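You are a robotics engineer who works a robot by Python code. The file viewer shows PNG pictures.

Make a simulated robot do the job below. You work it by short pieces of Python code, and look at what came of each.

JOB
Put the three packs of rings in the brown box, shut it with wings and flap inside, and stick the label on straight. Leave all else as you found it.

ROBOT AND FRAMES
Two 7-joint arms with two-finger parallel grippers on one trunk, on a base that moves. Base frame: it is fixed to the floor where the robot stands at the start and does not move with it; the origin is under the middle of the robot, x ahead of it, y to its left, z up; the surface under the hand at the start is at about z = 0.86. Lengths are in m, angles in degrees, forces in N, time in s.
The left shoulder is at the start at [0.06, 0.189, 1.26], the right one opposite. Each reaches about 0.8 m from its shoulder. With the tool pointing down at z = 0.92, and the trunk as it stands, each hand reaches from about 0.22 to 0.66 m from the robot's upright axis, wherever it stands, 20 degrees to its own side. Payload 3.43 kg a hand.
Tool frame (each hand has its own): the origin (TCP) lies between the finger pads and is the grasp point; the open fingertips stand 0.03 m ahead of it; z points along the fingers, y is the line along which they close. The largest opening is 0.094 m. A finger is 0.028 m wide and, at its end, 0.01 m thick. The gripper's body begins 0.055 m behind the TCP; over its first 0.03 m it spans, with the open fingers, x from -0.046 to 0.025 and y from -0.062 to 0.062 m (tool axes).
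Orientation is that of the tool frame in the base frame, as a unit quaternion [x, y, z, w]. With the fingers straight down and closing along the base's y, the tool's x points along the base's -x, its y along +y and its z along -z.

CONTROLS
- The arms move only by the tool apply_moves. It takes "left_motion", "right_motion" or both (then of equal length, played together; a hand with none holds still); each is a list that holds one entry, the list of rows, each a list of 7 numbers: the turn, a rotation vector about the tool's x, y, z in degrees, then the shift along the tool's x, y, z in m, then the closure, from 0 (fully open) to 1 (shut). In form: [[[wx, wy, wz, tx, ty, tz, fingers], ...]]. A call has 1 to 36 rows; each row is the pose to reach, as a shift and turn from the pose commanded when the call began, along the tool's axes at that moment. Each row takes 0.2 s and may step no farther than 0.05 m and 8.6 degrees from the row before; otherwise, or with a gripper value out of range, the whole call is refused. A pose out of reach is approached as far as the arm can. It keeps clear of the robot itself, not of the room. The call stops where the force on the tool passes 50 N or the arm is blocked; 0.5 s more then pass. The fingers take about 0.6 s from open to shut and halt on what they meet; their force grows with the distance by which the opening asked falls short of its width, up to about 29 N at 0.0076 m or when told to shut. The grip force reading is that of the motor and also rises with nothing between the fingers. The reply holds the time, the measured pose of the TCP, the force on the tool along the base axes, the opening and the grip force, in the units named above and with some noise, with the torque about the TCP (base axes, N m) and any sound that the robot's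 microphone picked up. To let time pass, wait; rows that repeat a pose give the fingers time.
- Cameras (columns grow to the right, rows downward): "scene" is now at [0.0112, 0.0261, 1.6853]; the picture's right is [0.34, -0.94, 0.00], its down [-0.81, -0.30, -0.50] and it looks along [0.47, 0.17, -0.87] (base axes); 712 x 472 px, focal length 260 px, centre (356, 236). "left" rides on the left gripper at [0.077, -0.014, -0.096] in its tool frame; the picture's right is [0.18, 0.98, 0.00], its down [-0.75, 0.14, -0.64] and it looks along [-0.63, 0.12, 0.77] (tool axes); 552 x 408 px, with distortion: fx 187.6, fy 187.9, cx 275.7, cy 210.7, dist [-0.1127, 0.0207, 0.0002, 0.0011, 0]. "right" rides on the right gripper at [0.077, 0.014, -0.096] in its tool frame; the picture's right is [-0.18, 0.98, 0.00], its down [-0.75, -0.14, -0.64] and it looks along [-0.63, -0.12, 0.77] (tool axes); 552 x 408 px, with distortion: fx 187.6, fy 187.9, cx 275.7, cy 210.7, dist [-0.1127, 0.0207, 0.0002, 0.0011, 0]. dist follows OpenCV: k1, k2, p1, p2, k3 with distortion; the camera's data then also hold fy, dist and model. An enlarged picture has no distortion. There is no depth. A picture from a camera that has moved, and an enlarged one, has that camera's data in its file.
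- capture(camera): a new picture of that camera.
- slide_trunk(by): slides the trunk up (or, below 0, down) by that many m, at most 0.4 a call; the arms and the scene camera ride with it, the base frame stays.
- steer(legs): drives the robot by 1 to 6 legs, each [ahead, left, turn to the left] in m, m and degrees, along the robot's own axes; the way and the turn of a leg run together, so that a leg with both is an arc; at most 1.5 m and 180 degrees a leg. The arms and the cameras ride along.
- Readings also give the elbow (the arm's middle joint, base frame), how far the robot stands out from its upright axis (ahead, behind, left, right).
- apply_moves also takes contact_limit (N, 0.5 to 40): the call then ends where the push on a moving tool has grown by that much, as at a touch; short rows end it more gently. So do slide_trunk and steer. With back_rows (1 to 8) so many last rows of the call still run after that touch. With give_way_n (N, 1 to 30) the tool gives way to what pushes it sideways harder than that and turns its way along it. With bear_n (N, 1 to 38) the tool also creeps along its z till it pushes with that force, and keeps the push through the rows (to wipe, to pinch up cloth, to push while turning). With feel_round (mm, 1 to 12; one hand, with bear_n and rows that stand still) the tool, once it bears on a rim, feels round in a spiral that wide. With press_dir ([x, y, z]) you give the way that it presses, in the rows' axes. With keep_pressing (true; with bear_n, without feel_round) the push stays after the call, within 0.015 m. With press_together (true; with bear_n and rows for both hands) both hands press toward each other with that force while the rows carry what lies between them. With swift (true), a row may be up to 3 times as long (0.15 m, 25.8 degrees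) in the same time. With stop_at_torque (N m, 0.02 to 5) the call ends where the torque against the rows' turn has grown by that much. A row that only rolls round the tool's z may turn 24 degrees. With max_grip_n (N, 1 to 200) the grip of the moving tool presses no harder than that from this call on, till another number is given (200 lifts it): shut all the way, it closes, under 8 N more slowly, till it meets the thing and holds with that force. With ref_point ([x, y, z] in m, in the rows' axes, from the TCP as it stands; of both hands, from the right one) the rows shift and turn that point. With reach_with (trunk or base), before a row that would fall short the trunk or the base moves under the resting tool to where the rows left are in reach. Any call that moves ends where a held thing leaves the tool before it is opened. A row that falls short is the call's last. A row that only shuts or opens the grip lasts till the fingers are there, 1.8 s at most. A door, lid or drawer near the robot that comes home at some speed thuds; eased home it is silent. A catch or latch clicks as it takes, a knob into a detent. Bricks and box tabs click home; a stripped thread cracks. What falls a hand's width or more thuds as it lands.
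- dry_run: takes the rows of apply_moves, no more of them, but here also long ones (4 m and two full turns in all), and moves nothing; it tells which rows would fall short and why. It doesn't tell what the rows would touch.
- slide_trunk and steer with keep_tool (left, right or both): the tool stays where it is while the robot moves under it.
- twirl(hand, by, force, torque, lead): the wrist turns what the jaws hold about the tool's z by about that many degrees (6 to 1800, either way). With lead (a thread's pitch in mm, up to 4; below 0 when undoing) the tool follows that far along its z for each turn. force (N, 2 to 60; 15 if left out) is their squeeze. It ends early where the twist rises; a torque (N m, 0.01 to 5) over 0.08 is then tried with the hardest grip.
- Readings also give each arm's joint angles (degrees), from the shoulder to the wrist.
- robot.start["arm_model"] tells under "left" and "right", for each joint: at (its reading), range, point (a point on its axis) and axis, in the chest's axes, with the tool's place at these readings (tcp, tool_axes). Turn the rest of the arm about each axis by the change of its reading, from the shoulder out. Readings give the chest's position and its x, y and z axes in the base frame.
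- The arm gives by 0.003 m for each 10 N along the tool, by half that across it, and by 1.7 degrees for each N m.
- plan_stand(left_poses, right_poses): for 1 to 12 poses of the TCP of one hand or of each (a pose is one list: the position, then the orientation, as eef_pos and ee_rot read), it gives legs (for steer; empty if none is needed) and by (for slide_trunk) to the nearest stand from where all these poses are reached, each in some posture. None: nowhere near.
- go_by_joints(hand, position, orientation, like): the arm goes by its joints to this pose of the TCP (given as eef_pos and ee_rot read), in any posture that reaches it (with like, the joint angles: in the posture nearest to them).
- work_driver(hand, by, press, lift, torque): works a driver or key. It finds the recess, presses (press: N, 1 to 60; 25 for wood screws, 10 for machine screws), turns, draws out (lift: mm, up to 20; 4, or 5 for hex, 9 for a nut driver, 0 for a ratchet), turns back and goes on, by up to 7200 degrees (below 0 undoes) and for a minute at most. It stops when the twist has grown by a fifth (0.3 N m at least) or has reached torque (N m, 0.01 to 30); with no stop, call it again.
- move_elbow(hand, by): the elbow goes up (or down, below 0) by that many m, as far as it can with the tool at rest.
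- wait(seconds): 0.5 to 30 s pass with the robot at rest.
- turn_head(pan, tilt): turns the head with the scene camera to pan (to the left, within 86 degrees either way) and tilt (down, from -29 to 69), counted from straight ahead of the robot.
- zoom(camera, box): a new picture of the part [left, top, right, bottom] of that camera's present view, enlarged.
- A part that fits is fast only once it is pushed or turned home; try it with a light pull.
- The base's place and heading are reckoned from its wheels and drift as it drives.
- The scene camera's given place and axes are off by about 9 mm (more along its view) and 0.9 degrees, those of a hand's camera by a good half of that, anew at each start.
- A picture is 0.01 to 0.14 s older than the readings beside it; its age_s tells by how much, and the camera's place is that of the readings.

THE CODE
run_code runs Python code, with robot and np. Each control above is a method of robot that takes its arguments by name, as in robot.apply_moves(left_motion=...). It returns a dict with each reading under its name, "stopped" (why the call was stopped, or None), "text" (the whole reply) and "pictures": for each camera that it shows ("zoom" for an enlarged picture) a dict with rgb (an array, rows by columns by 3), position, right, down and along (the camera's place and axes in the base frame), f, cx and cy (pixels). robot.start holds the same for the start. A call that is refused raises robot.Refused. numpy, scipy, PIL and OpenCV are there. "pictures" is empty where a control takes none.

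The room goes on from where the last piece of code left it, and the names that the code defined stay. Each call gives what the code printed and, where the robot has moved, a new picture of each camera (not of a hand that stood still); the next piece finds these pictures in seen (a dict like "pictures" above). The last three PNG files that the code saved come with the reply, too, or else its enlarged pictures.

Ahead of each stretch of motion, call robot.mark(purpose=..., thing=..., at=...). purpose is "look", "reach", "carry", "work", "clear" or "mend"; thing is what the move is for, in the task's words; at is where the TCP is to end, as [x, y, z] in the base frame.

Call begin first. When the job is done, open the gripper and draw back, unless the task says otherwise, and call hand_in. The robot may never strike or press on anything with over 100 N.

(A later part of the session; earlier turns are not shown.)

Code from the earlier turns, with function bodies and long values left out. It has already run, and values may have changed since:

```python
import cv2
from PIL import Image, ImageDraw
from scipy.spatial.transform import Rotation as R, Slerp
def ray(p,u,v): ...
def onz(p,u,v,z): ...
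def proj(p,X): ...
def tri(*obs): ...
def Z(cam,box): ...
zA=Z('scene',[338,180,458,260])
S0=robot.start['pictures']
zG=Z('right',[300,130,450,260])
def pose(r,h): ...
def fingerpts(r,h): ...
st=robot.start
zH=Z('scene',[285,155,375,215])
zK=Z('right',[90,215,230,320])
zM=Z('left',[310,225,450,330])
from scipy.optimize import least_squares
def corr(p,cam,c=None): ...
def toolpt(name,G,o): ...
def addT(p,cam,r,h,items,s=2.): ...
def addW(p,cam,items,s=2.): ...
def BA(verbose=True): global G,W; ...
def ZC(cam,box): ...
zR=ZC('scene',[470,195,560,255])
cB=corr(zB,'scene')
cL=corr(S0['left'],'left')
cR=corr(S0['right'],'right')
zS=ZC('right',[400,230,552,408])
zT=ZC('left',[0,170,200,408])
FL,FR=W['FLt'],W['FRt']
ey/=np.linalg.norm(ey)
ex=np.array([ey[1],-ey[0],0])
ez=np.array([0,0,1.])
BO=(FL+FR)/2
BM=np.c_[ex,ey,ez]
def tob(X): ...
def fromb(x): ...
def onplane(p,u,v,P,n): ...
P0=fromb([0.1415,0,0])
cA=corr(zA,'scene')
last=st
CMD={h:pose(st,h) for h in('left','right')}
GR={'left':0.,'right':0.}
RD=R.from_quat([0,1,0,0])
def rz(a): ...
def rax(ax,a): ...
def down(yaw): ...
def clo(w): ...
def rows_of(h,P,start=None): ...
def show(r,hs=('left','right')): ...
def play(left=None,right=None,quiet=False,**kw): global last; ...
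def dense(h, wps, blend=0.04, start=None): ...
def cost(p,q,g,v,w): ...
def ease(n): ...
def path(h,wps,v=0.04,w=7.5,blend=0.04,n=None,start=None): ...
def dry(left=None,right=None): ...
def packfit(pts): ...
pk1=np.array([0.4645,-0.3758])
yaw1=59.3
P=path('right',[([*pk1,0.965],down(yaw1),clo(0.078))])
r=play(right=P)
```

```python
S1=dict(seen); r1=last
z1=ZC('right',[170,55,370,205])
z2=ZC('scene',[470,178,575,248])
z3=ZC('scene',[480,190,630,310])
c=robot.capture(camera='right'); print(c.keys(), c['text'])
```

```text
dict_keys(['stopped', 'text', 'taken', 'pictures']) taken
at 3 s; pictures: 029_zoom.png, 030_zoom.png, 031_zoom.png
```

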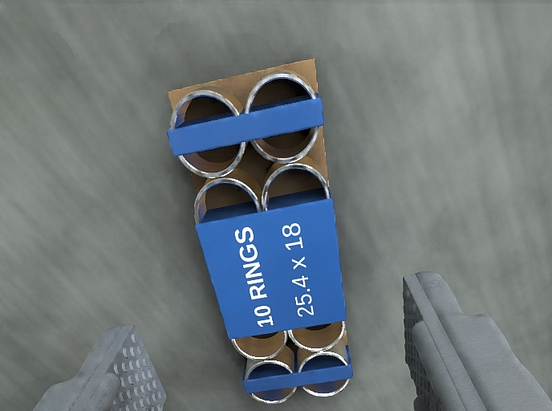

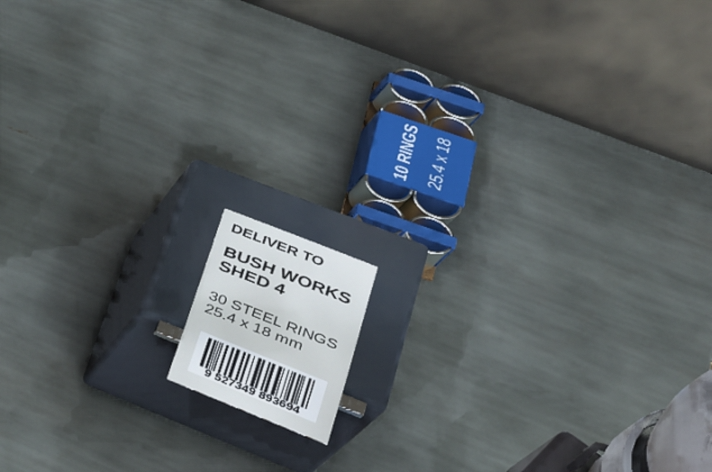

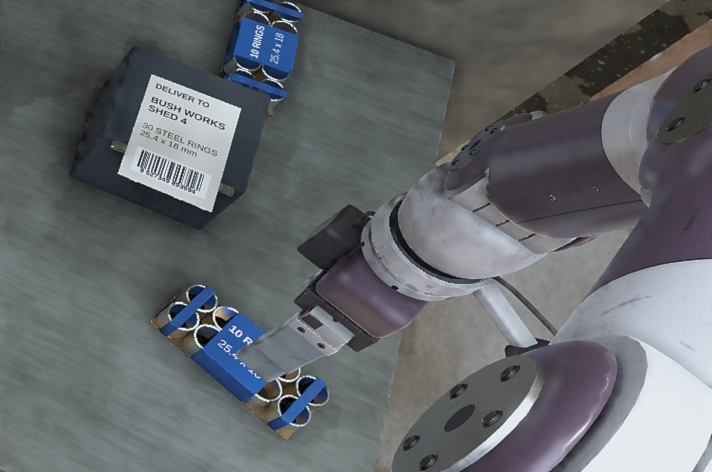

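```python
print(z1['raw']['position'],S1['right']['position'], pose(r1,'right')[0]+pose(r1,'right')[1].apply([0.077,0.014,-0.096]))
B=np.array([onz(z1,*uv,0.8803) for uv in [(195,223),(333,199),(345,321),(228,339)]]); print(B,B.mean(0))
Cc=np.array([onz(z1,*uv,0.862) for uv in [(168,91),(315,59)]]); print(Cc)
E=np.array([onz(z1,*uv,0.8803) for uv in [(171,143),(322,110),(247,386),(352,372)]]); print(E,E.mean(0))
d=E[2:].mean(0)-E[:2].mean(0); print(np.degrees(np.arctan2(d[1],d[0])))
B2=np.array([onz(z2,*uv,0.8803) for uv in [(381,110),(476,141),(464,206),(365,173)]]); print(B2,B2.mean(0))
print('table back',onz(z2,215,0,.86),onz(z2,711,172,.86),onz(z3,455,62,.86))
z4=ZC('scene',[290,90,400,200]); z5=ZC('right',[20,160,250,310]); z6=ZC('left',[190,140,420,310])
```

```text
[ 0.4105 -0.4363  1.0612] [ 0.4105 -0.4363  1.0612] [ 0.4101 -0.4364  1.0611]
[[ 0.4718 -0.4122  0.8803]
 [ 0.4279 -0.3848  0.8803]
 [ 0.4539 -0.343   0.8803]
 [ 0.4982 -0.3702  0.8803]] [ 0.463  -0.3775  0.8803]
[[ 0.4517 -0.4459  0.862 ]
 [ 0.4075 -0.4188  0.862 ]]
[[ 0.4583 -0.4345  0.8803]
 [ 0.4142 -0.4082  0.8803]
 [ 0.5099 -0.3466  0.8803]
 [ 0.4673 -0.3198  0.8803]] [ 0.4624 -0.3773  0.8803]
59.30059770742878
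[[ 0.8223 -0.3545  0.8803]
 [ 0.8171 -0.4054  0.8803]
 [ 0.7678 -0.4005  0.8803]
 [ 0.7731 -0.3485  0.8803]] [ 0.7951 -0.3772  0.8803]
table back [ 0.8975 -0.2659  0.86  ] [ 0.8586 -0.5414  0.86  ] [ 0.8534 -0.5588  0.86  ]
at 3 s; pictures: 033_zoom.png, 034_zoom.png, 035_zoom.png
```

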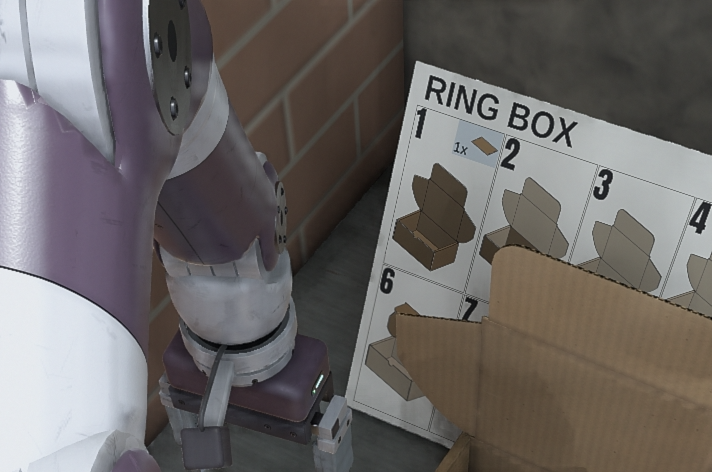

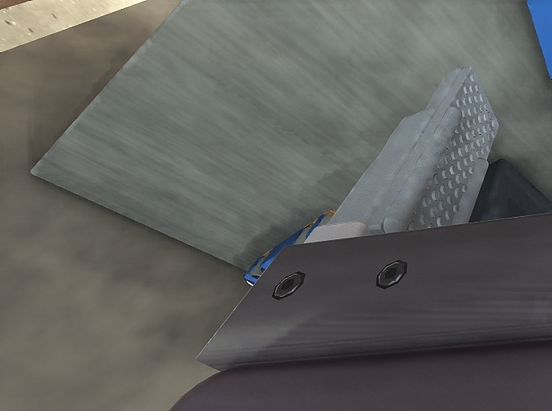

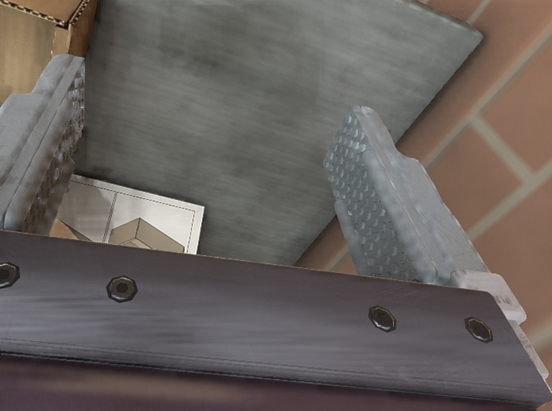

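```python
cS=corr(S1['scene'],'scene')
sBL=onz(corr(zH,'scene'),456,230,0.8635); sBR=onz(cA,610,264,0.8635); u=(sBL-sBR)/np.linalg.norm(sBL-sBR)
sTL=onplane(z4,416,61,sBL,u); sTR=onplane(cS,481,143.5,sBR,u)
print(sBL,sBR,np.linalg.norm(sBL-sBR),sTL,sTR,np.linalg.norm(sTL-sBL),np.linalg.norm(sTR-sBR))
print([tob(x) for x in(sBL,sBR,sTL,sTR)])
pk1=np.array([0.4635,-0.3768])
P=path('right',[([*pk1,0.8945],down(yaw1),clo(0.078))],v=0.03)
r=play(right=P)
```

```text
[0.6451 0.3377 0.8635] [ 0.5876 -0.0768  0.8635] 0.4184553014082038 [0.7914 0.3174 1.1263] [ 0.6542 -0.086   1.1863] 0.30146803286059726 0.32972816376190567
[array([0.1776, 0.2531, 0.0035]), array([ 0.1905, -0.1652,  0.0035]), array([0.3253, 0.2576, 0.2663]), array([ 0.2578, -0.1631,  0.3263])]
t 4.5 stopped: None {}
  right [ 0.4606 -0.3764  0.8949] err mm [-2.9  0.4  0.4] deg 0.03 F [-0.3, 0.4, 0.9] T [0.06, 0.05, -0.04] open 0.0786 gf 0.0 J [25.3, 59.4, 20.4, 76.1, 0.1, 23.9, -84.7]
at 4 s; pictures: scene, right
```

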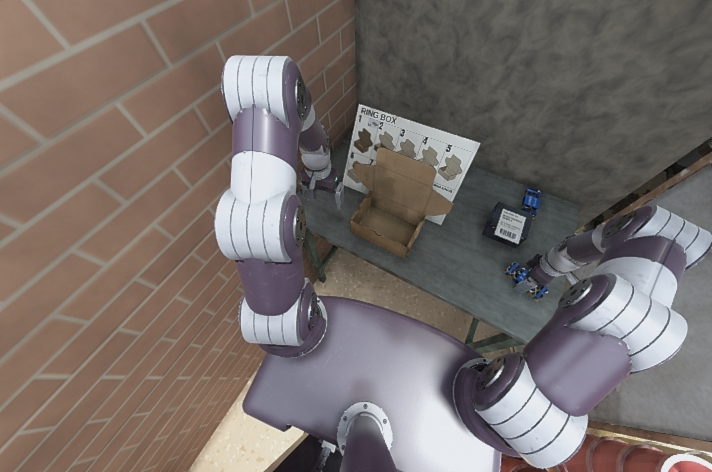

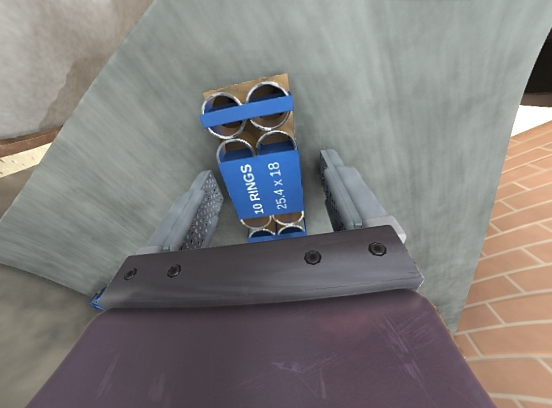

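```python
def sync(h,rot=False):
    p,q=pose(last,h); CMD[h]=(p,q if rot else CMD[h][1])
sync('right')
tgt=np.array([0.4625,-0.3772,0.8945])
r=play(right=[(tgt,down(yaw1),clo(0.06)),(tgt,down(yaw1),1.0)],max_grip_n=20)
print(r['text'])
z1=ZC('right',[160,55,380,250])
```

```text
t 6.3 stopped: None {}
  right [ 0.4619 -0.3791  0.8945] err mm [-0.6 -1.9  0. ] deg 0.17 F [0.3, -0.6, 0.3] T [-0.05, 0.07, -0.01] open 0.0518 gf 17.4 J [25.3, 59.8, 20.2, 75.6, 0.1, 24.4, -84.8]
time_s: 6.3
left_eef_pos: [0.4328, 0.2996, 1.0632]
left_ee_rot: [0.0, 1.0, 0.001, -0.002]
left_wrist_force: [-1.3, 0.0, -0.5]
left_wrist_torque: [-0.01, -0.01, 0.0]
left_opening: 0.0943
left_grip_force: 0.1
left_joint angles: [16.7, 28.6, 18.4, 101.5, 0.1, 31.5, -16.8]
left_elbow: [0.2671, 0.2502, 1.484]
right_eef_pos: [0.4619, -0.3791, 0.8945]
right_ee_rot: [-0.495, 0.869, 0.001, -0.001]
right_wrist_force: [0.3, -0.6, 0.3]
right_wrist_torque: [-0.05, 0.07, -0.01]
right_opening: 0.0518
right_grip_force: 17.4
right_joint angles: [25.3, 59.8, 20.2, 75.6, 0.1, 24.4, -84.8]
right_elbow: [0.3277, -0.3158, 1.3346]
right joints allow a turn about the tool's z of: [250.0, -80.0]
trunk travel left (down, up): [-0.832, 0.158]
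robot x, y, heading: [-0.0003, -0.003, -0.1]
stands out: [0.517, 0.23, 0.362, 0.463]
chest position: [0.0025, 0.0004, 1.2588]
chest axes: [[1.0, 0.0, -0.0022], [0.0, 1.0, 0.0004], [0.0022, -0.0004, 1.0]]
head pan, tilt: [20.0, 60.0]
at 6 s; pictures: scene, right, 039_zoom.png
```

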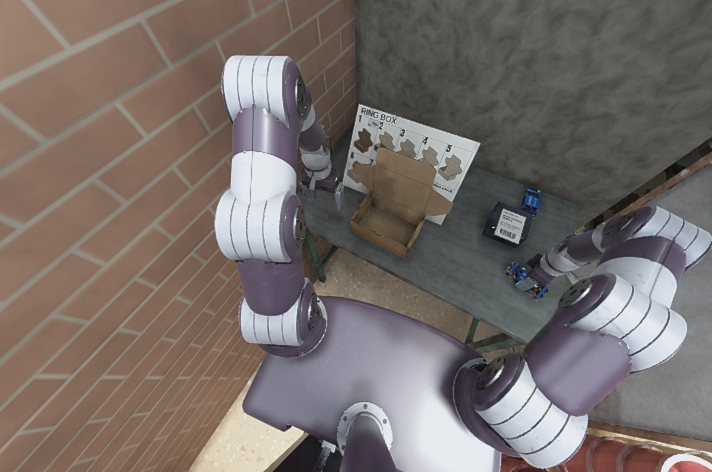

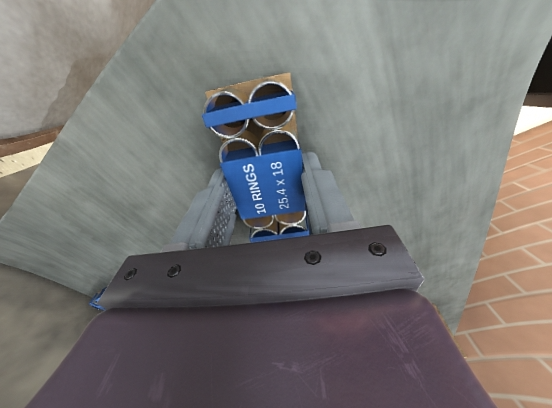

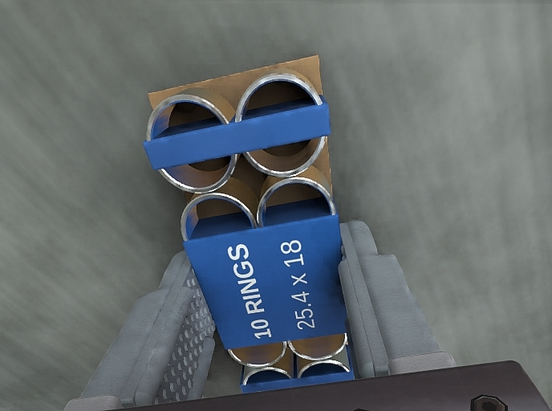

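```python
def intool(p,u,v,PQ,axis,val):
    P,Q=PQ; n=Q.apply(np.eye(3)[axis]); return Q.inv().apply(onplane(p,u,v,P+n*val,n)-P)
print('rail',intool(corr(zK,'right'),34,340,pose(st,'right'),0,0.025),intool(corr(zM,'left'),423,299,pose(st,'left'),0,0.025),intool(corr(zM,'left'),322,139,pose(st,'left'),0,0.025))
print('finger',[intool(corr(zG,'right'),*uv,pose(st,'right'),0,0.0144) for uv in [(160,72),(198,119),(232,122),(275,178),(352,262),(375,264),(423,322)]])
print('band',np.array([intool(z1,*uv,pose(last,'right'),2,0.0142) for uv in [(184,242),(338,214),(346,332),(224,349)]]))
yawB=np.degrees(np.arctan2(ey[1],ey[0])); print(yawB)
sync('right')
above=fromb([0.068,0,0.145])
P=path('right',[([0.458,-0.365,1.005],down(yaw1+3),1),(above,down(yawB),1)],blend=0.07,v=0.042)
print(len(P)); dry(right=P)
robot.mark(purpose='carry',thing='first pack of rings',at=list(fromb([0.07,0,0.038])))
r=play(right=P)
```

```text
rail [ 0.025  -0.0459 -0.0734] [ 0.025   0.0465 -0.0732] [ 0.025   0.046  -0.0546]
finger [array([0.0144, 0.0558, 0.0296]), array([0.0144, 0.0564, 0.0047]), array([0.0144, 0.0616, 0.0014]), array([ 0.0144,  0.061 , -0.0188]), array([ 0.0144,  0.0617, -0.0401]), array([ 0.0144,  0.064 , -0.041 ]), array([ 0.0144,  0.0636, -0.0513])]
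band [[ 0.0241 -0.0253  0.0142]
 [ 0.0244  0.0255  0.0142]
 [-0.0241  0.0241  0.0142]
 [-0.0243 -0.0266  0.0142]]
80.33494833394852
16
every row is in reach
t 10.6 stopped: None {}
  right [0.4963 0.1069 1.0031] err mm [ 1.7  0.2 -1.9] deg 0.5 F [0.0, 0.1, -2.6] T [-0.03, 0.03, 0.0] open 0.0518 gf 17.1 J [-34.2, 59.8, 9.9, 61.8, 0.1, 48.5, -45.9]
at 11 s; pictures: scene, right
```

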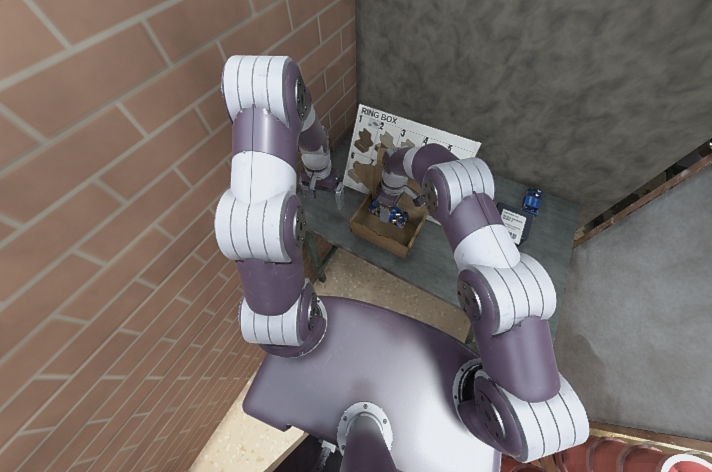

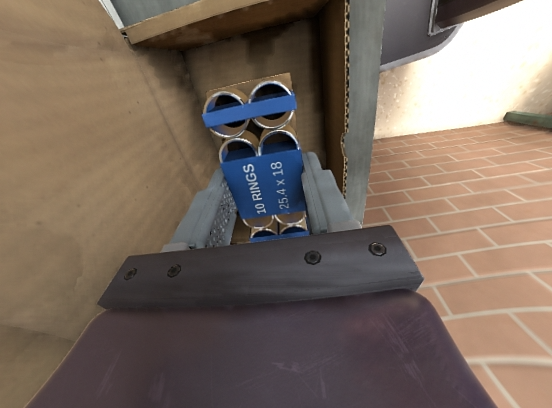

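```python
def overlay(p,pts,fn,lines=None,scale=1):
    im=Image.fromarray(np.array(p['rgb']).astype(np.uint8))
    if scale!=1: im=im.resize((im.width*scale,im.height*scale),Image.LANCZOS)
    d=ImageDraw.Draw(im)
    if len(pts):
        for u,v in (proj(p,pts)+.5)*scale-.5: d.ellipse([u-3,v-3,u+3,v+3],outline=(255,0,0))
    for L in lines or []:
        L=np.array(L); L=np.concatenate([np.linspace(L[i],L[i+1],12) for i in range(len(L)-1)])
        d.line([tuple(x) for x in (proj(p,L)+.5)*scale-.5],fill=(0,255,0))
    im.save(fn)
z1=ZC('right',[90,0,420,245]); z2=ZC('scene',[330,140,510,260])
rim=[fromb(x) for x in [[0.003,-.1,.085],[0.003,.1,.085],[.141,.1,.085],[.141,-.1,.085],[0.003,-.1,.085]]]
overlay(z1,[W['BRt'],W['notch'],W['BRi']],'a.png',[rim]); overlay(z2,[],'b.png',[rim])
z3=ZC('scene',[450,160,660,380]); overlay(z3,[],'c.png')
```

```text
at 11 s; pictures: a.png, b.png, c.png
```

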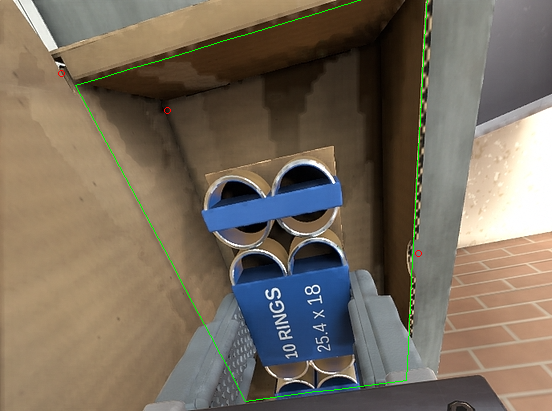

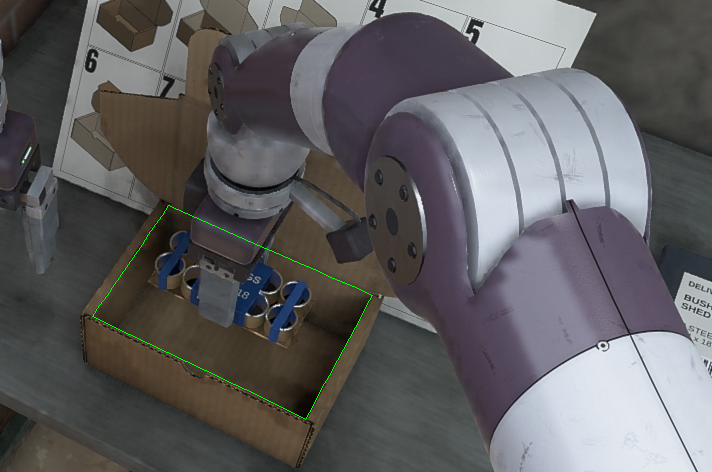

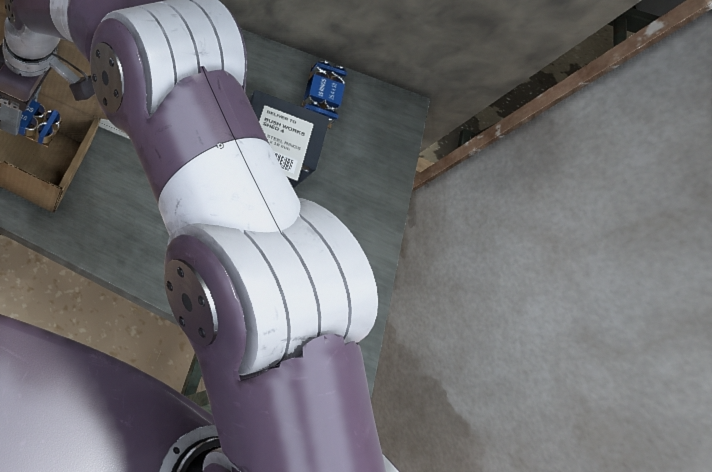

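```python
sync('right')
SX=0.076
r=play(right=path('right',[(fromb([SX,0,0.045]),down(yawB),1)],v=0.03))
r=play(right=[(fromb([SX,0,z]),down(yawB),1) for z in (0.042,0.040,0.038,0.0365)],contact_limit=3)
print(tob(r['right_eef_pos']))
```

```text
t 12.5 stopped: None {}
  right [0.5049 0.1072 0.9084] err mm [2.4 1.9 3.4] deg 0.28 F [-0.4, -0.5, -1.5] T [0.02, -0.02, -0.03] open 0.0518 gf 17.4 J [-33.8, 75.3, 9.2, 50.6, -0.1, 44.7, -46.7]
t 13.6 stopped: None {}
  right [0.5029 0.1075 0.8993] err mm [0.4 2.2 2.8] deg 0.28 F [0.2, -0.7, -2.0] T [0.02, 0.0, 0.0] open 0.0518 gf 17.1 J [-33.7, 76.7, 9.1, 49.6, -0.1, 44.4, -46.8]
[0.0761 0.0022 0.0393]
at 14 s; pictures: scene, right
```

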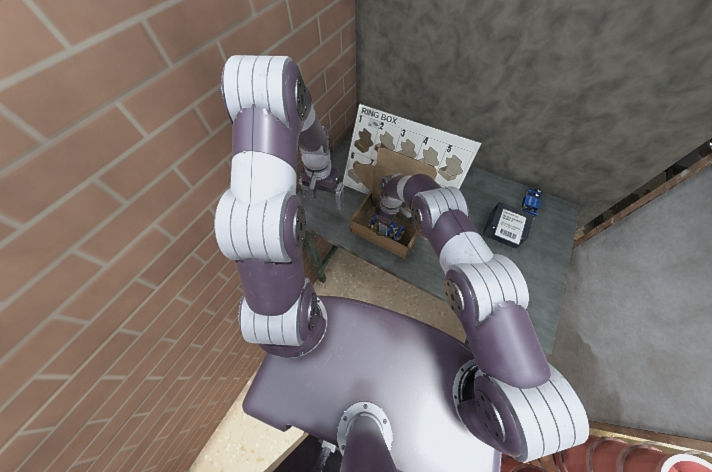

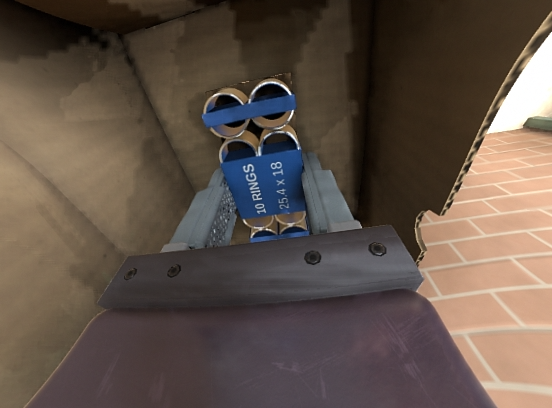

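```python
p0=CMD['right'][0].copy()
r=play(right=[(p0-[0,0,d],down(yawB),1) for d in (0.0015,0.003)],contact_limit=3)
print(tob(r['right_eef_pos']))
place1=np.array(r['right_eef_pos'])
sync('right'); p0=CMD['right'][0].copy()
out=np.array([0.43,-0.16,1.03])
robot.mark(purpose='clear',thing='first pack of rings',at=list(out))
P=[(p0,down(yawB),clo(0.064))]
P+=path('right',[(fromb([0.068,0,0.165]),down(yawB),clo(0.064)),(out,down(35),clo(0.078))],blend=0.05,start=P[-1])
r=play(right=P)
```

```text
t 14.8 stopped: stopped in row 2 (right hand): the force on the tool changed by as much as was asked; the commanded pose now lies on the row's line, as far along as the tool got {}
  right [0.5027 0.106  0.8976] err mm [0. 0. 0.] deg 0.0 F [0.4, -0.4, -1.2] T [-0.03, 0.01, -0.02] open 0.0518 gf 17.3 J [-33.7, 76.6, 9.2, 49.7, -0.1, 44.2, -46.8]
[0.0761 0.0007 0.0376]
t 17.9 stopped: None {}
  right [ 0.4322 -0.1593  1.0339] err mm [2.2 0.7 3.9] deg 0.47 F [-0.3, 0.4, -0.1] T [0.0, -0.01, -0.01] open 0.0769 gf 0.1 J [-4.4, 26.8, 27.2, 100.1, 0.3, 25.6, -30.5]
at 18 s; pictures: scene, right
```

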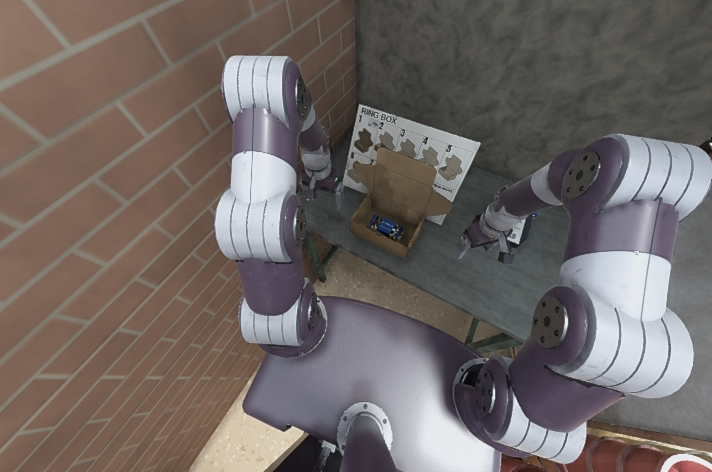

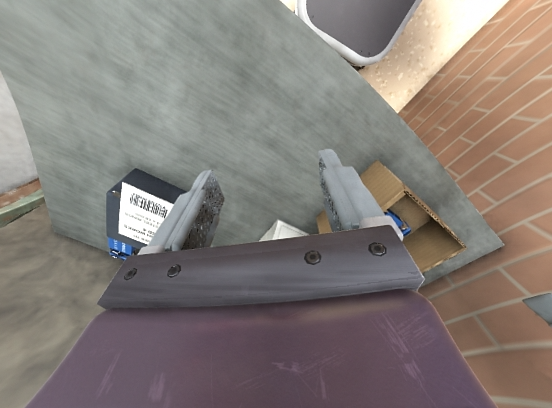

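```python
S2=dict(seen); r2=last
zl1=ZC('right',[85,155,215,275])
zs1=ZC('scene',[335,95,495,235])
zt1=ZC('scene',[290,215,570,400])
print(robot.plan_stand(right_poses=[[0.795,-0.377,0.8945,*down(-6).as_quat()],[0.795,-0.377,1.03,*down(-6).as_quat()]]))
```

```text
{'stopped': None, 'text': 'legs: [[0.3, -0.075, 0.0]]\nby: 0.0', 'legs': [[0.3, -0.075, 0.0]], 'by': 0.0, 'pictures': {}}
at 18 s; pictures: scene, 053_zoom.png, 054_zoom.png, 055_zoom.png
```

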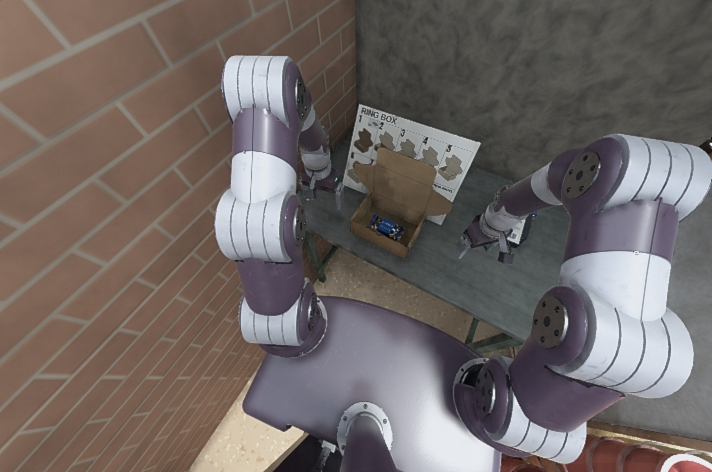

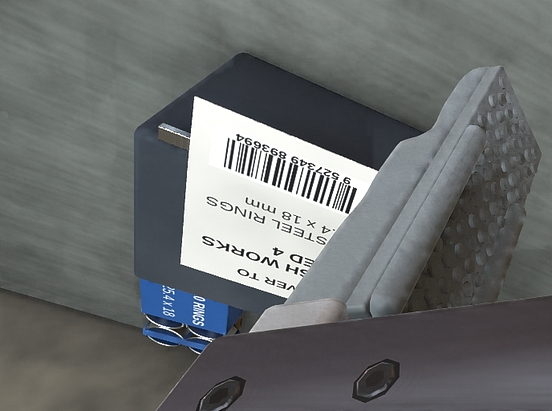

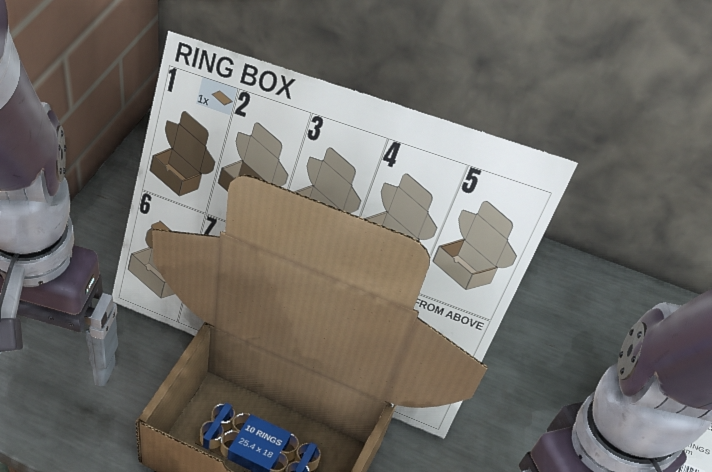

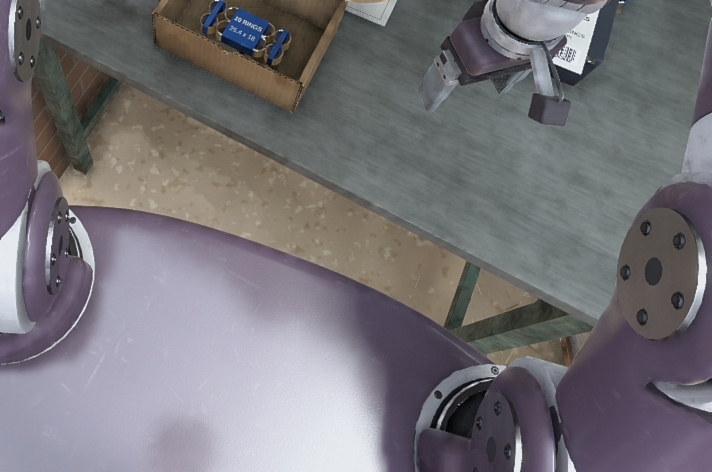

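```python
def sheetpts(x):
    u=np.array([np.cos(x[2]),np.sin(x[2]),0]); n=np.array([u[1],-u[0],0]); v=n*np.sin(x[3])+ez*np.cos(x[3])
    b=np.array([x[0],x[1],0.862]); return np.array([b,b+u*x[4],b+u*x[4]+v*x[5],b+v*x[5]])
s=least_squares(lambda x:(proj(zs1,sheetpts(x))-[(443,438),(112,300),(168,31),(577,163)]).ravel(),[0.59,-0.08,1.43,0.35,0.42,0.3]); SH=sheetpts(s.x)
print(s.x,np.degrees(s.x[2:4]),s.fun); print(SH); print(tob(SH))
z2s=corr({**S1['scene'],'f':259.5*712/105/1.0057,'cx':0,'cy':0},'scene')
print('label FR',tri((zR,385,385),(zl1,194,96)),'BR',tri((zR,442,178),(zl1,180,263)))
print('bar',tri((zR,430,338),(zl1,159,131)))
print('legs',onz(zt1,82,170,0),onz(zt1,450,345,0))
print(onz(cR,200,113,0),onz(cR,388,113,0))
print('base',[onz(cR,*uv,0.2) for uv in [(250,50),(285,50),(330,32),(232,10)]],[onz(cR,*uv,0.03) for uv in [(248,57),(332,38)]])
cR2=corr(S2['right'],'right')
print('table edge',onz(cR,27,137,.86),onz(cR,280,119,.86),onz(cL,396,151,.86))
zb=ZC('right',[270,0,450,130])
```

```text
[ 0.5877 -0.0765  1.4278  0.5094  0.4199  0.3016] [81.8093 29.1857] [ 0.2691  0.1125  0.0135  0.0209  0.0363 -0.1689 -0.2642  0.041 ]
[[ 0.5877 -0.0765  0.862 ]
 [ 0.6475  0.3391  0.862 ]
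 [ 0.7931  0.3181  1.1253]
 [ 0.7333 -0.0975  1.1253]]
[[ 0.1905 -0.1649  0.002 ]
 [ 0.1797  0.2548  0.002 ]
 [ 0.3268  0.2586  0.2653]
 [ 0.3376 -0.1612  0.2653]]
label FR (array([ 0.5479, -0.3147,  0.9371]), [0.0001, 0.0001]) BR (array([ 0.6618, -0.3322,  0.9359]), [0.0005, 0.0005])
bar (array([ 0.5827, -0.3355,  0.9284]), [0.0011, 0.0011])
legs [0.4745 0.476  0.    ] [ 0.3794 -0.5059  0.    ]
[ 0.414  -0.5222  0.    ] [0.5979 0.5276 0.    ]
base [array([ 0.2046, -0.1528,  0.2   ]), array([ 0.2308, -0.0181,  0.2   ]), array([0.2006, 0.1593, 0.2   ]), array([ 0.071 , -0.1869,  0.2   ])] [array([ 0.2176, -0.1859,  0.03  ]), array([0.2113, 0.2082, 0.03  ])]
table edge [ 0.2706 -0.4532  0.86  ] [ 0.3338 -0.0673  0.86  ] [0.4283 0.5066 0.86  ]
at 18 s; pictures: 058_zoom.png
```

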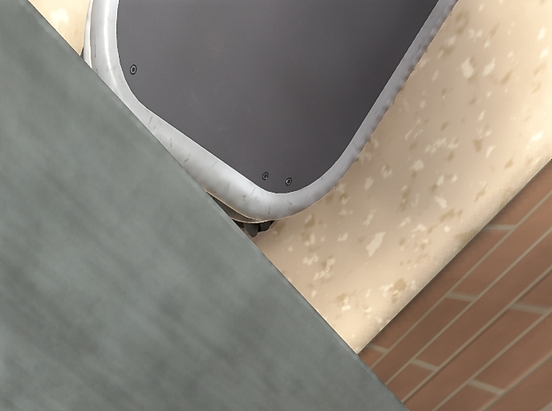

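```python
zp=ZC('right',[85,222,165,282])
cR1=corr(S1['right'],'right')
for uv in [(455,88),(500,98),(548,105)]:
    print([onplane(cR1,*uv,[0,y,0],np.array([0,1.,0])) for y in (-0.06,0,0.06)])
Image.fromarray(S1['right']['rgb']).crop((400,0,552,140)).resize((760,700),Image.LANCZOS).save('a.png')
overlay(zp,B2,'b.png')
```

```text
[array([ 0.0397, -0.06  ,  0.4705]), array([-0.0207,  0.    ,  0.3745]), array([-0.0812,  0.06  ,  0.2785])]
[array([ 0.0486, -0.06  ,  0.6146]), array([-0.0103,  0.    ,  0.5421]), array([-0.0693,  0.06  ,  0.4696])]
[array([ 0.0549, -0.06  ,  0.7031]), array([-0.0031,  0.    ,  0.645 ]), array([-0.061,  0.06 ,  0.587])]
at 18 s; pictures: a.png, b.png
```

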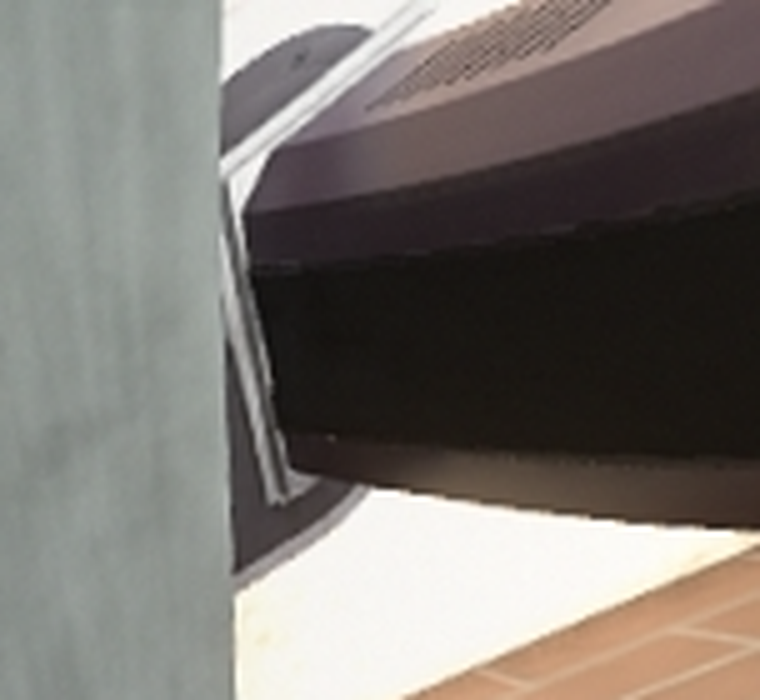

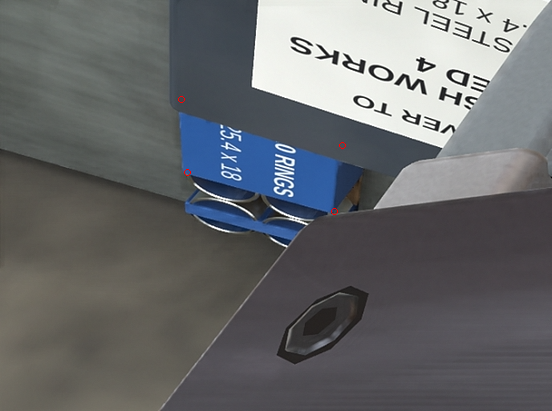

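```python
print([onz(cS,400,309,z) for z in (1.12,1.16,1.2)])
robot.mark(purpose='reach',thing='second pack of rings',at=[0.795,-0.377,0.8945])
r=robot.steer(legs=[[0.22,-0.08,0]],keep_tool='left'); last=r
sync('left',True); sync('right',True); print(r['text'])
```

```text
[array([ 0.167 , -0.0042,  1.12  ]), array([ 0.1559, -0.0019,  1.16  ]), array([0.1448, 0.0004, 1.2   ])]
time_s: 22.9
left_eef_pos: [0.4238, 0.3015, 1.0646]
left_ee_rot: [0.002, 1.0, -0.001, -0.001]
left_wrist_force: [-0.2, -0.5, -0.1]
left_wrist_torque: [0.01, -0.05, 0.0]
left_opening: 0.0943
left_grip_force: 0.0
left_joint angles: [51.6, 8.1, 28.6, 129.4, 0.0, 14.0, -51.7]
left_elbow: [0.3609, 0.2221, 1.526]
right_eef_pos: [0.6409, -0.2389, 1.0331]
right_ee_rot: [-0.297, 0.955, 0.0, 0.002]
right_wrist_force: [0.0, 0.3, -0.2]
right_wrist_torque: [0.0, 0.01, 0.0]
right_opening: 0.0769
right_grip_force: 0.0
right_joint angles: [-4.4, 26.8, 27.2, 100.1, 0.2, 25.6, -30.4]
right_elbow: [0.4896, -0.2529, 1.4668]
trunk travel left (down, up): [-0.832, 0.158]
robot x, y, heading: [0.2106, -0.0772, -0.4]
stands out: [0.478, 0.264, 0.442, 0.259]
chest position: [0.211, -0.078, 1.2603]
chest axes: [[1.0, -0.0028, -0.0009], [0.0028, 1.0, -0.0005], [0.0009, 0.0005, 1.0]]
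head pan, tilt: [20.0, 60.0]
at 23 s; pictures: scene, right, left
```

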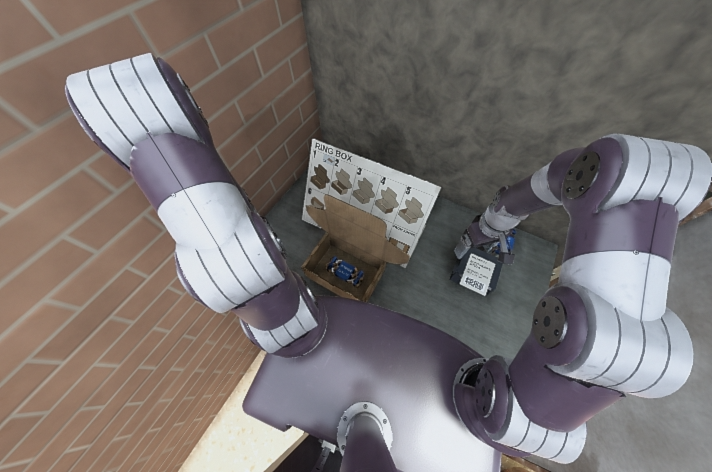

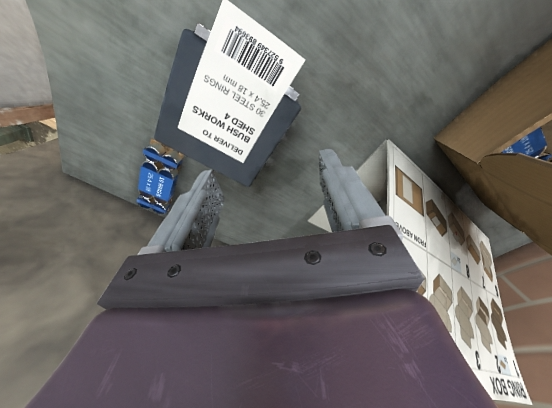

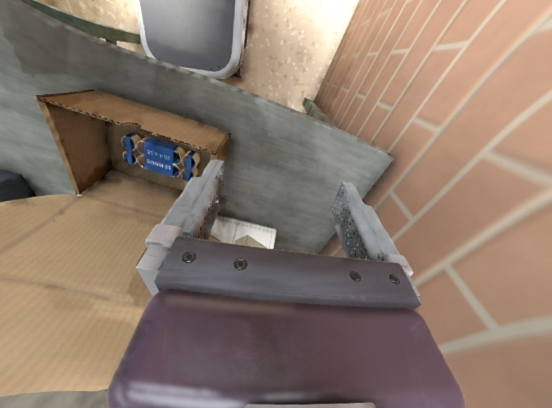

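```python
S3=dict(seen); r3=last
za=ZC('right',[340,120,552,408]); zb=ZC('scene',[280,130,460,310]); zc=ZC('right',[100,0,340,220])
def rectify(p,O,U,V,w,h,res,fn=None):
    xs=np.arange(0,w,res); ys=np.arange(0,h,res); X,Y=np.meshgrid(xs,ys)
    Pw=np.array(O)+X.ravel()[:,None]*np.array(U)+Y.ravel()[:,None]*np.array(V)
    uv=proj(p,Pw).astype(np.float32).reshape(len(ys),len(xs),2)
    im=cv2.remap(np.array(p['rgb']).astype(np.uint8),uv[...,0],uv[...,1],cv2.INTER_CUBIC)
    if fn: Image.fromarray(im).save(fn)
    return im
U=(SH[3]-SH[2])/0.42; V=(SH[1]-SH[2])/0.3016
zd=ZC('right',[375,130,515,290])
rectify(zd,SH[2]+V*0.13,U,V,0.44,0.19,0.0004,'a.png')
overlay(zb,list(SH)+[W['FLt'],W['FRt'],W['BLt'],W['BRt']],'b.png'); overlay(zc,list(B2)+[[0.5479,-0.3147,0.9371],[0.6618,-0.3322,0.9359]],'c.png')
```

```text
at 23 s; pictures: a.png, b.png, c.png
```

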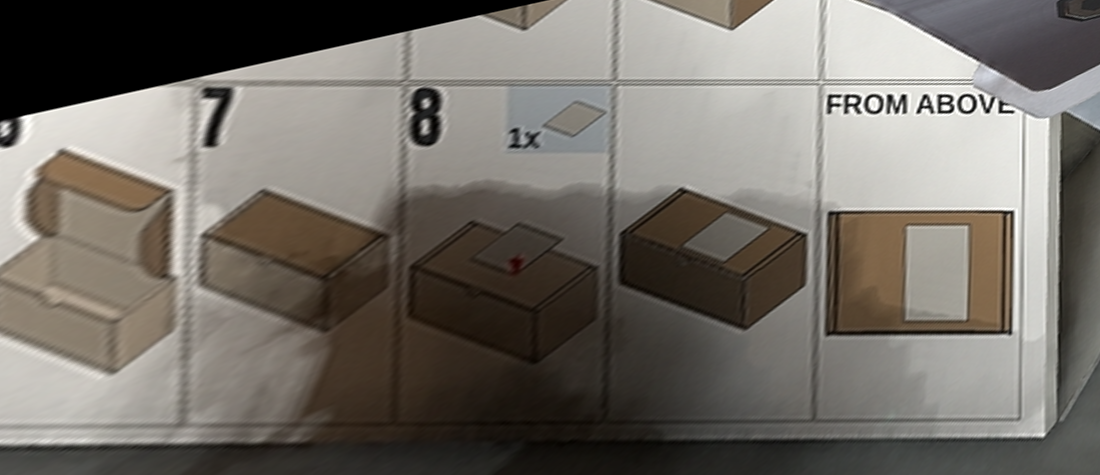

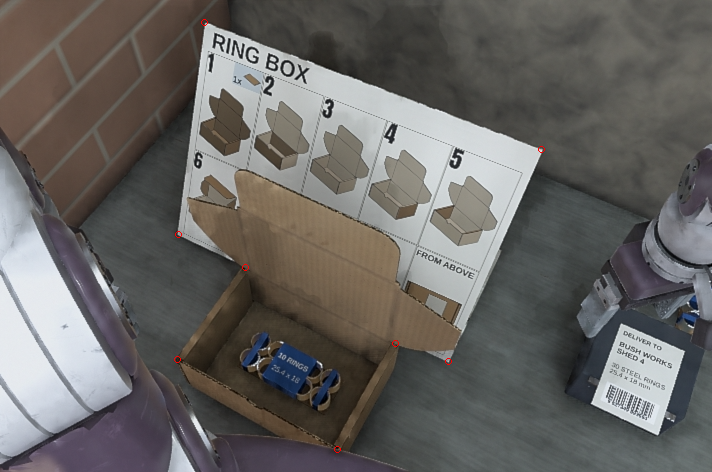

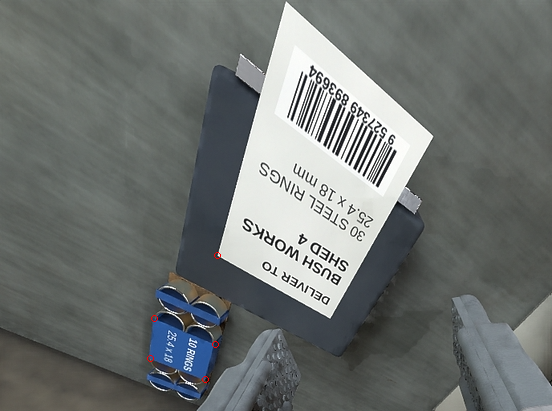

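```python
cR3=corr(S3['right'],'right'); print('stand corner',onz(cR3,308,221,0.86))
LB=np.array([onz(zc,*uv,0.9365) for uv in [(286,2),(433,135),(332,319),(219,256)]]); print('label',LB)
print('disp',[onz(zc,*uv,0.932) for uv in [(217,65),(424,222),(341,357),(175,270)]],'bar',[onz(zc,*uv,0.935) for uv in [(241,53),(421,199)]])
P=path('right',[([0.785,-0.33,1.08],down(14),clo(0.078))])
dry(right=P)
r=play(right=P)
```

```text
stand corner [ 0.7792 -0.1011  0.86  ]
label [[ 0.5503 -0.3149  0.9365]
 [ 0.5611 -0.2412  0.9365]
 [ 0.6732 -0.2563  0.9365]
 [ 0.6618 -0.3314  0.9365]]
disp [array([ 0.5796, -0.3404,  0.932 ]), array([ 0.5958, -0.2262,  0.932 ]), array([ 0.7034, -0.2399,  0.932 ]), array([ 0.6842, -0.3579,  0.932 ])] bar [array([ 0.5716, -0.33  ,  0.935 ]), array([ 0.5865, -0.2336,  0.935 ])]
every row is in reach
t 25.3 stopped: None {}
  right [ 0.7857 -0.329   1.0786] err mm [ 0.7  1.  -1.4] deg 0.23 F [-0.2, 0.1, -0.5] T [-0.02, -0.03, 0.02] open 0.0769 gf 0.1 J [6.9, 49.9, 10.2, 65.0, 0.3, 54.9, -21.3]
at 25 s; pictures: scene, right
```

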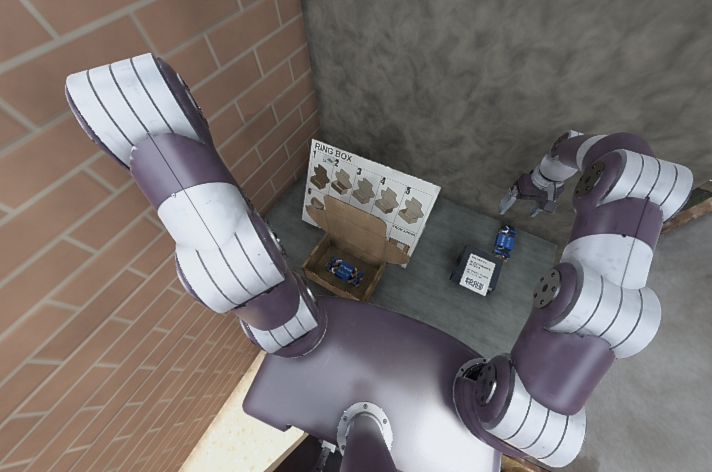

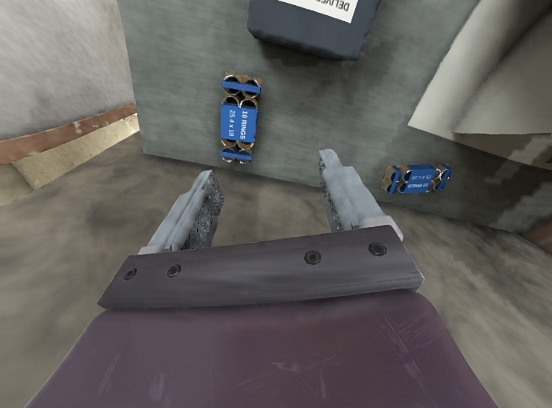

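```python
S4=dict(seen); r4=last
zp2=ZC('right',[170,65,310,170]); zp3=ZC('right',[365,135,475,220]); zst=ZC('right',[340,0,552,260])
```

```text
at 25 s; pictures: 069_zoom.png, 070_zoom.png, 071_zoom.png
```

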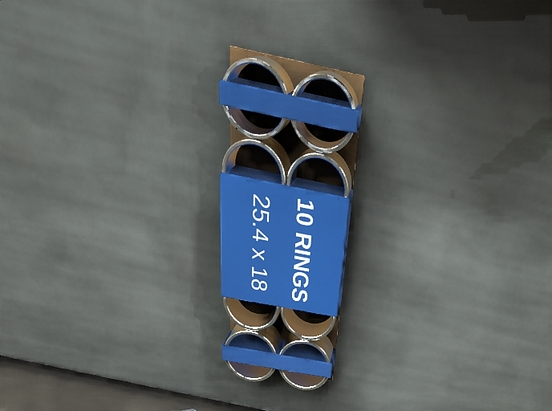

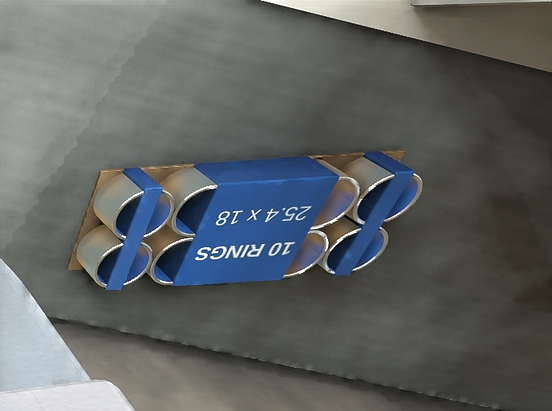

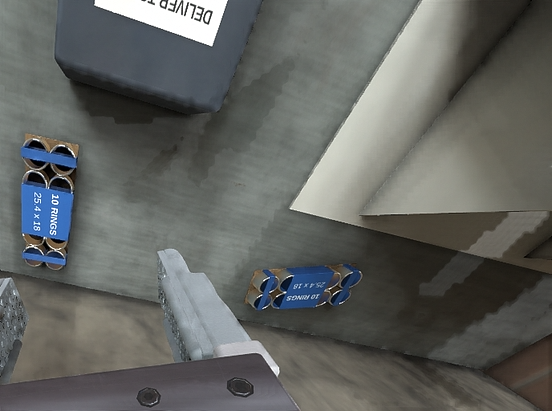

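```python
def ang(d): return np.degrees(np.arctan2(d[1],d[0]))
B=np.array([onz(zp2,*uv,0.8803) for uv in [(221,173),(350,196),(337,316),(222,296)]]); print(B,B.mean(0))
E=np.array([onz(zp2,*uv,0.8803) for uv in [(219,92),(360,120),(222,353),(332,371)]]); print(E.mean(0),ang(E[2:].mean(0)-E[:2].mean(0)))
pk2=(B.mean(0)+E.mean(0))[:2]/2; yaw2=ang(E[2:].mean(0)-E[:2].mean(0))
B3=np.array([onz(zp3,*uv,0.8803) for uv in [(217,184),(172,286),(283,279),(339,177)]]); print(B3,B3.mean(0))
C3=np.array([onz(zp3,*uv,0.862) for uv in [(101,171),(405,152),(69,271)]]); print(C3,ang(C3[1]-C3[0]),np.linalg.norm(C3[1]-C3[0]))
print('stand',onz(zst,290,209,.862),onz(zst,551,270,.862),onz(zst,362,214,.864))
print('table back',onz(zp3,48,317,.86),onz(zp3,490,408,.86),onz(zst,0,272,.86),onz(zst,482,370,.86))
g0=onz(zst,362,214,.864); u=(SH[1]-SH[0])/0.42
print('gusset',onplane(zst,551,210,g0,u))
cR4=corr(S4['right'],'right')
print('floor/wall',[onz(cR4,*uv,0) for uv in [(139,130),(35,188),(0,205)]])
print('floor/wall',[onz(z5,*uv,0) for uv in [(0,53),(140,2)]])
overlay(zst,list(SH),'a.png',[list(SH)])
```

```text
[[ 0.7671 -0.401   0.8803]
 [ 0.7721 -0.3495  0.8803]
 [ 0.8216 -0.3555  0.8803]
 [ 0.8157 -0.407   0.8803]] [ 0.7941 -0.3782  0.8803]
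[ 0.7943 -0.3782  0.8803] -6.962481029579938
[[ 0.8476 -0.0701  0.8803]
 [ 0.8994 -0.062   0.8803]
 [ 0.8925 -0.0124  0.8803]
 [ 0.8414 -0.0205  0.8803]] [ 0.8702 -0.0413  0.8803]
[[ 0.853  -0.1091  0.862 ]
 [ 0.8362  0.0197  0.862 ]
 [ 0.9054 -0.1004  0.862 ]] 97.41986270005583 0.12994022731513355
stand [ 0.777  -0.1043  0.862 ] [0.8284 0.2856 0.862 ] [ 0.7766 -0.0203  0.864 ]
table back [ 0.9348 -0.0975  0.86  ] [0.9833 0.1831 0.86  ] [ 0.8767 -0.4489  0.86  ] [1.0225 0.4051 0.86  ]
gusset [ 0.7415 -0.0153  0.9869]
floor/wall [array([ 1.0788, -1.1752,  0.    ]), array([ 1.5648, -2.3389,  0.    ]), array([ 1.7781, -2.8339,  0.    ])]
floor/wall [array([ 2.1252, -1.2502,  0.    ]), array([ 1.6135, -1.005 ,  0.    ])]
at 25 s; pictures: a.png
```

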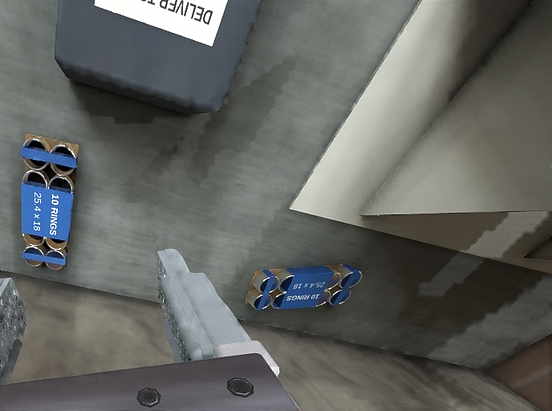

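```python
CAMOFF={}
for h in('left','right'):
    p,q=pose(st,h); c=S0[h]; M=np.c_[c['right'],c['down'],c['along']]
    CAMOFF[h]=(q.inv().apply(c['position']-p), q.inv()*R.from_matrix(M))
print(CAMOFF['left'][0],CAMOFF['right'][0])
def settled(h):
    c=robot.capture(camera=h)['pictures'][h]; q=R.from_matrix(np.c_[c['right'],c['down'],c['along']])*CAMOFF[h][1].inv()
    return c['position']-q.apply(CAMOFF[h][0]),q
print(settled('right')[0],last['right_eef_pos'],CMD['right'][0])
P=path('right',[([*pk2,0.965],down(yaw2),clo(0.078)),([*pk2,0.895],down(yaw2),clo(0.078))],v=0.035,blend=0.035)
dry(right=P)
r=play(right=P)
```

```text
[ 0.0775 -0.0132 -0.0958] [ 0.0764  0.0146 -0.0961]
[ 0.7861 -0.3295  1.0784] [0.7857, -0.329, 1.0786] [ 0.785 -0.33   1.08 ]
every row is in reach
t 27.4 stopped: None {}
  right [ 0.7951 -0.38    0.8935] err mm [ 0.9 -1.8 -1.5] deg 0.29 F [0.1, 0.3, -0.1] T [0.03, -0.03, 0.01] open 0.0769 gf 0.1 J [11.9, 79.1, 9.3, 45.0, 0.0, 46.4, -4.8]
at 27 s; pictures: scene, right
```

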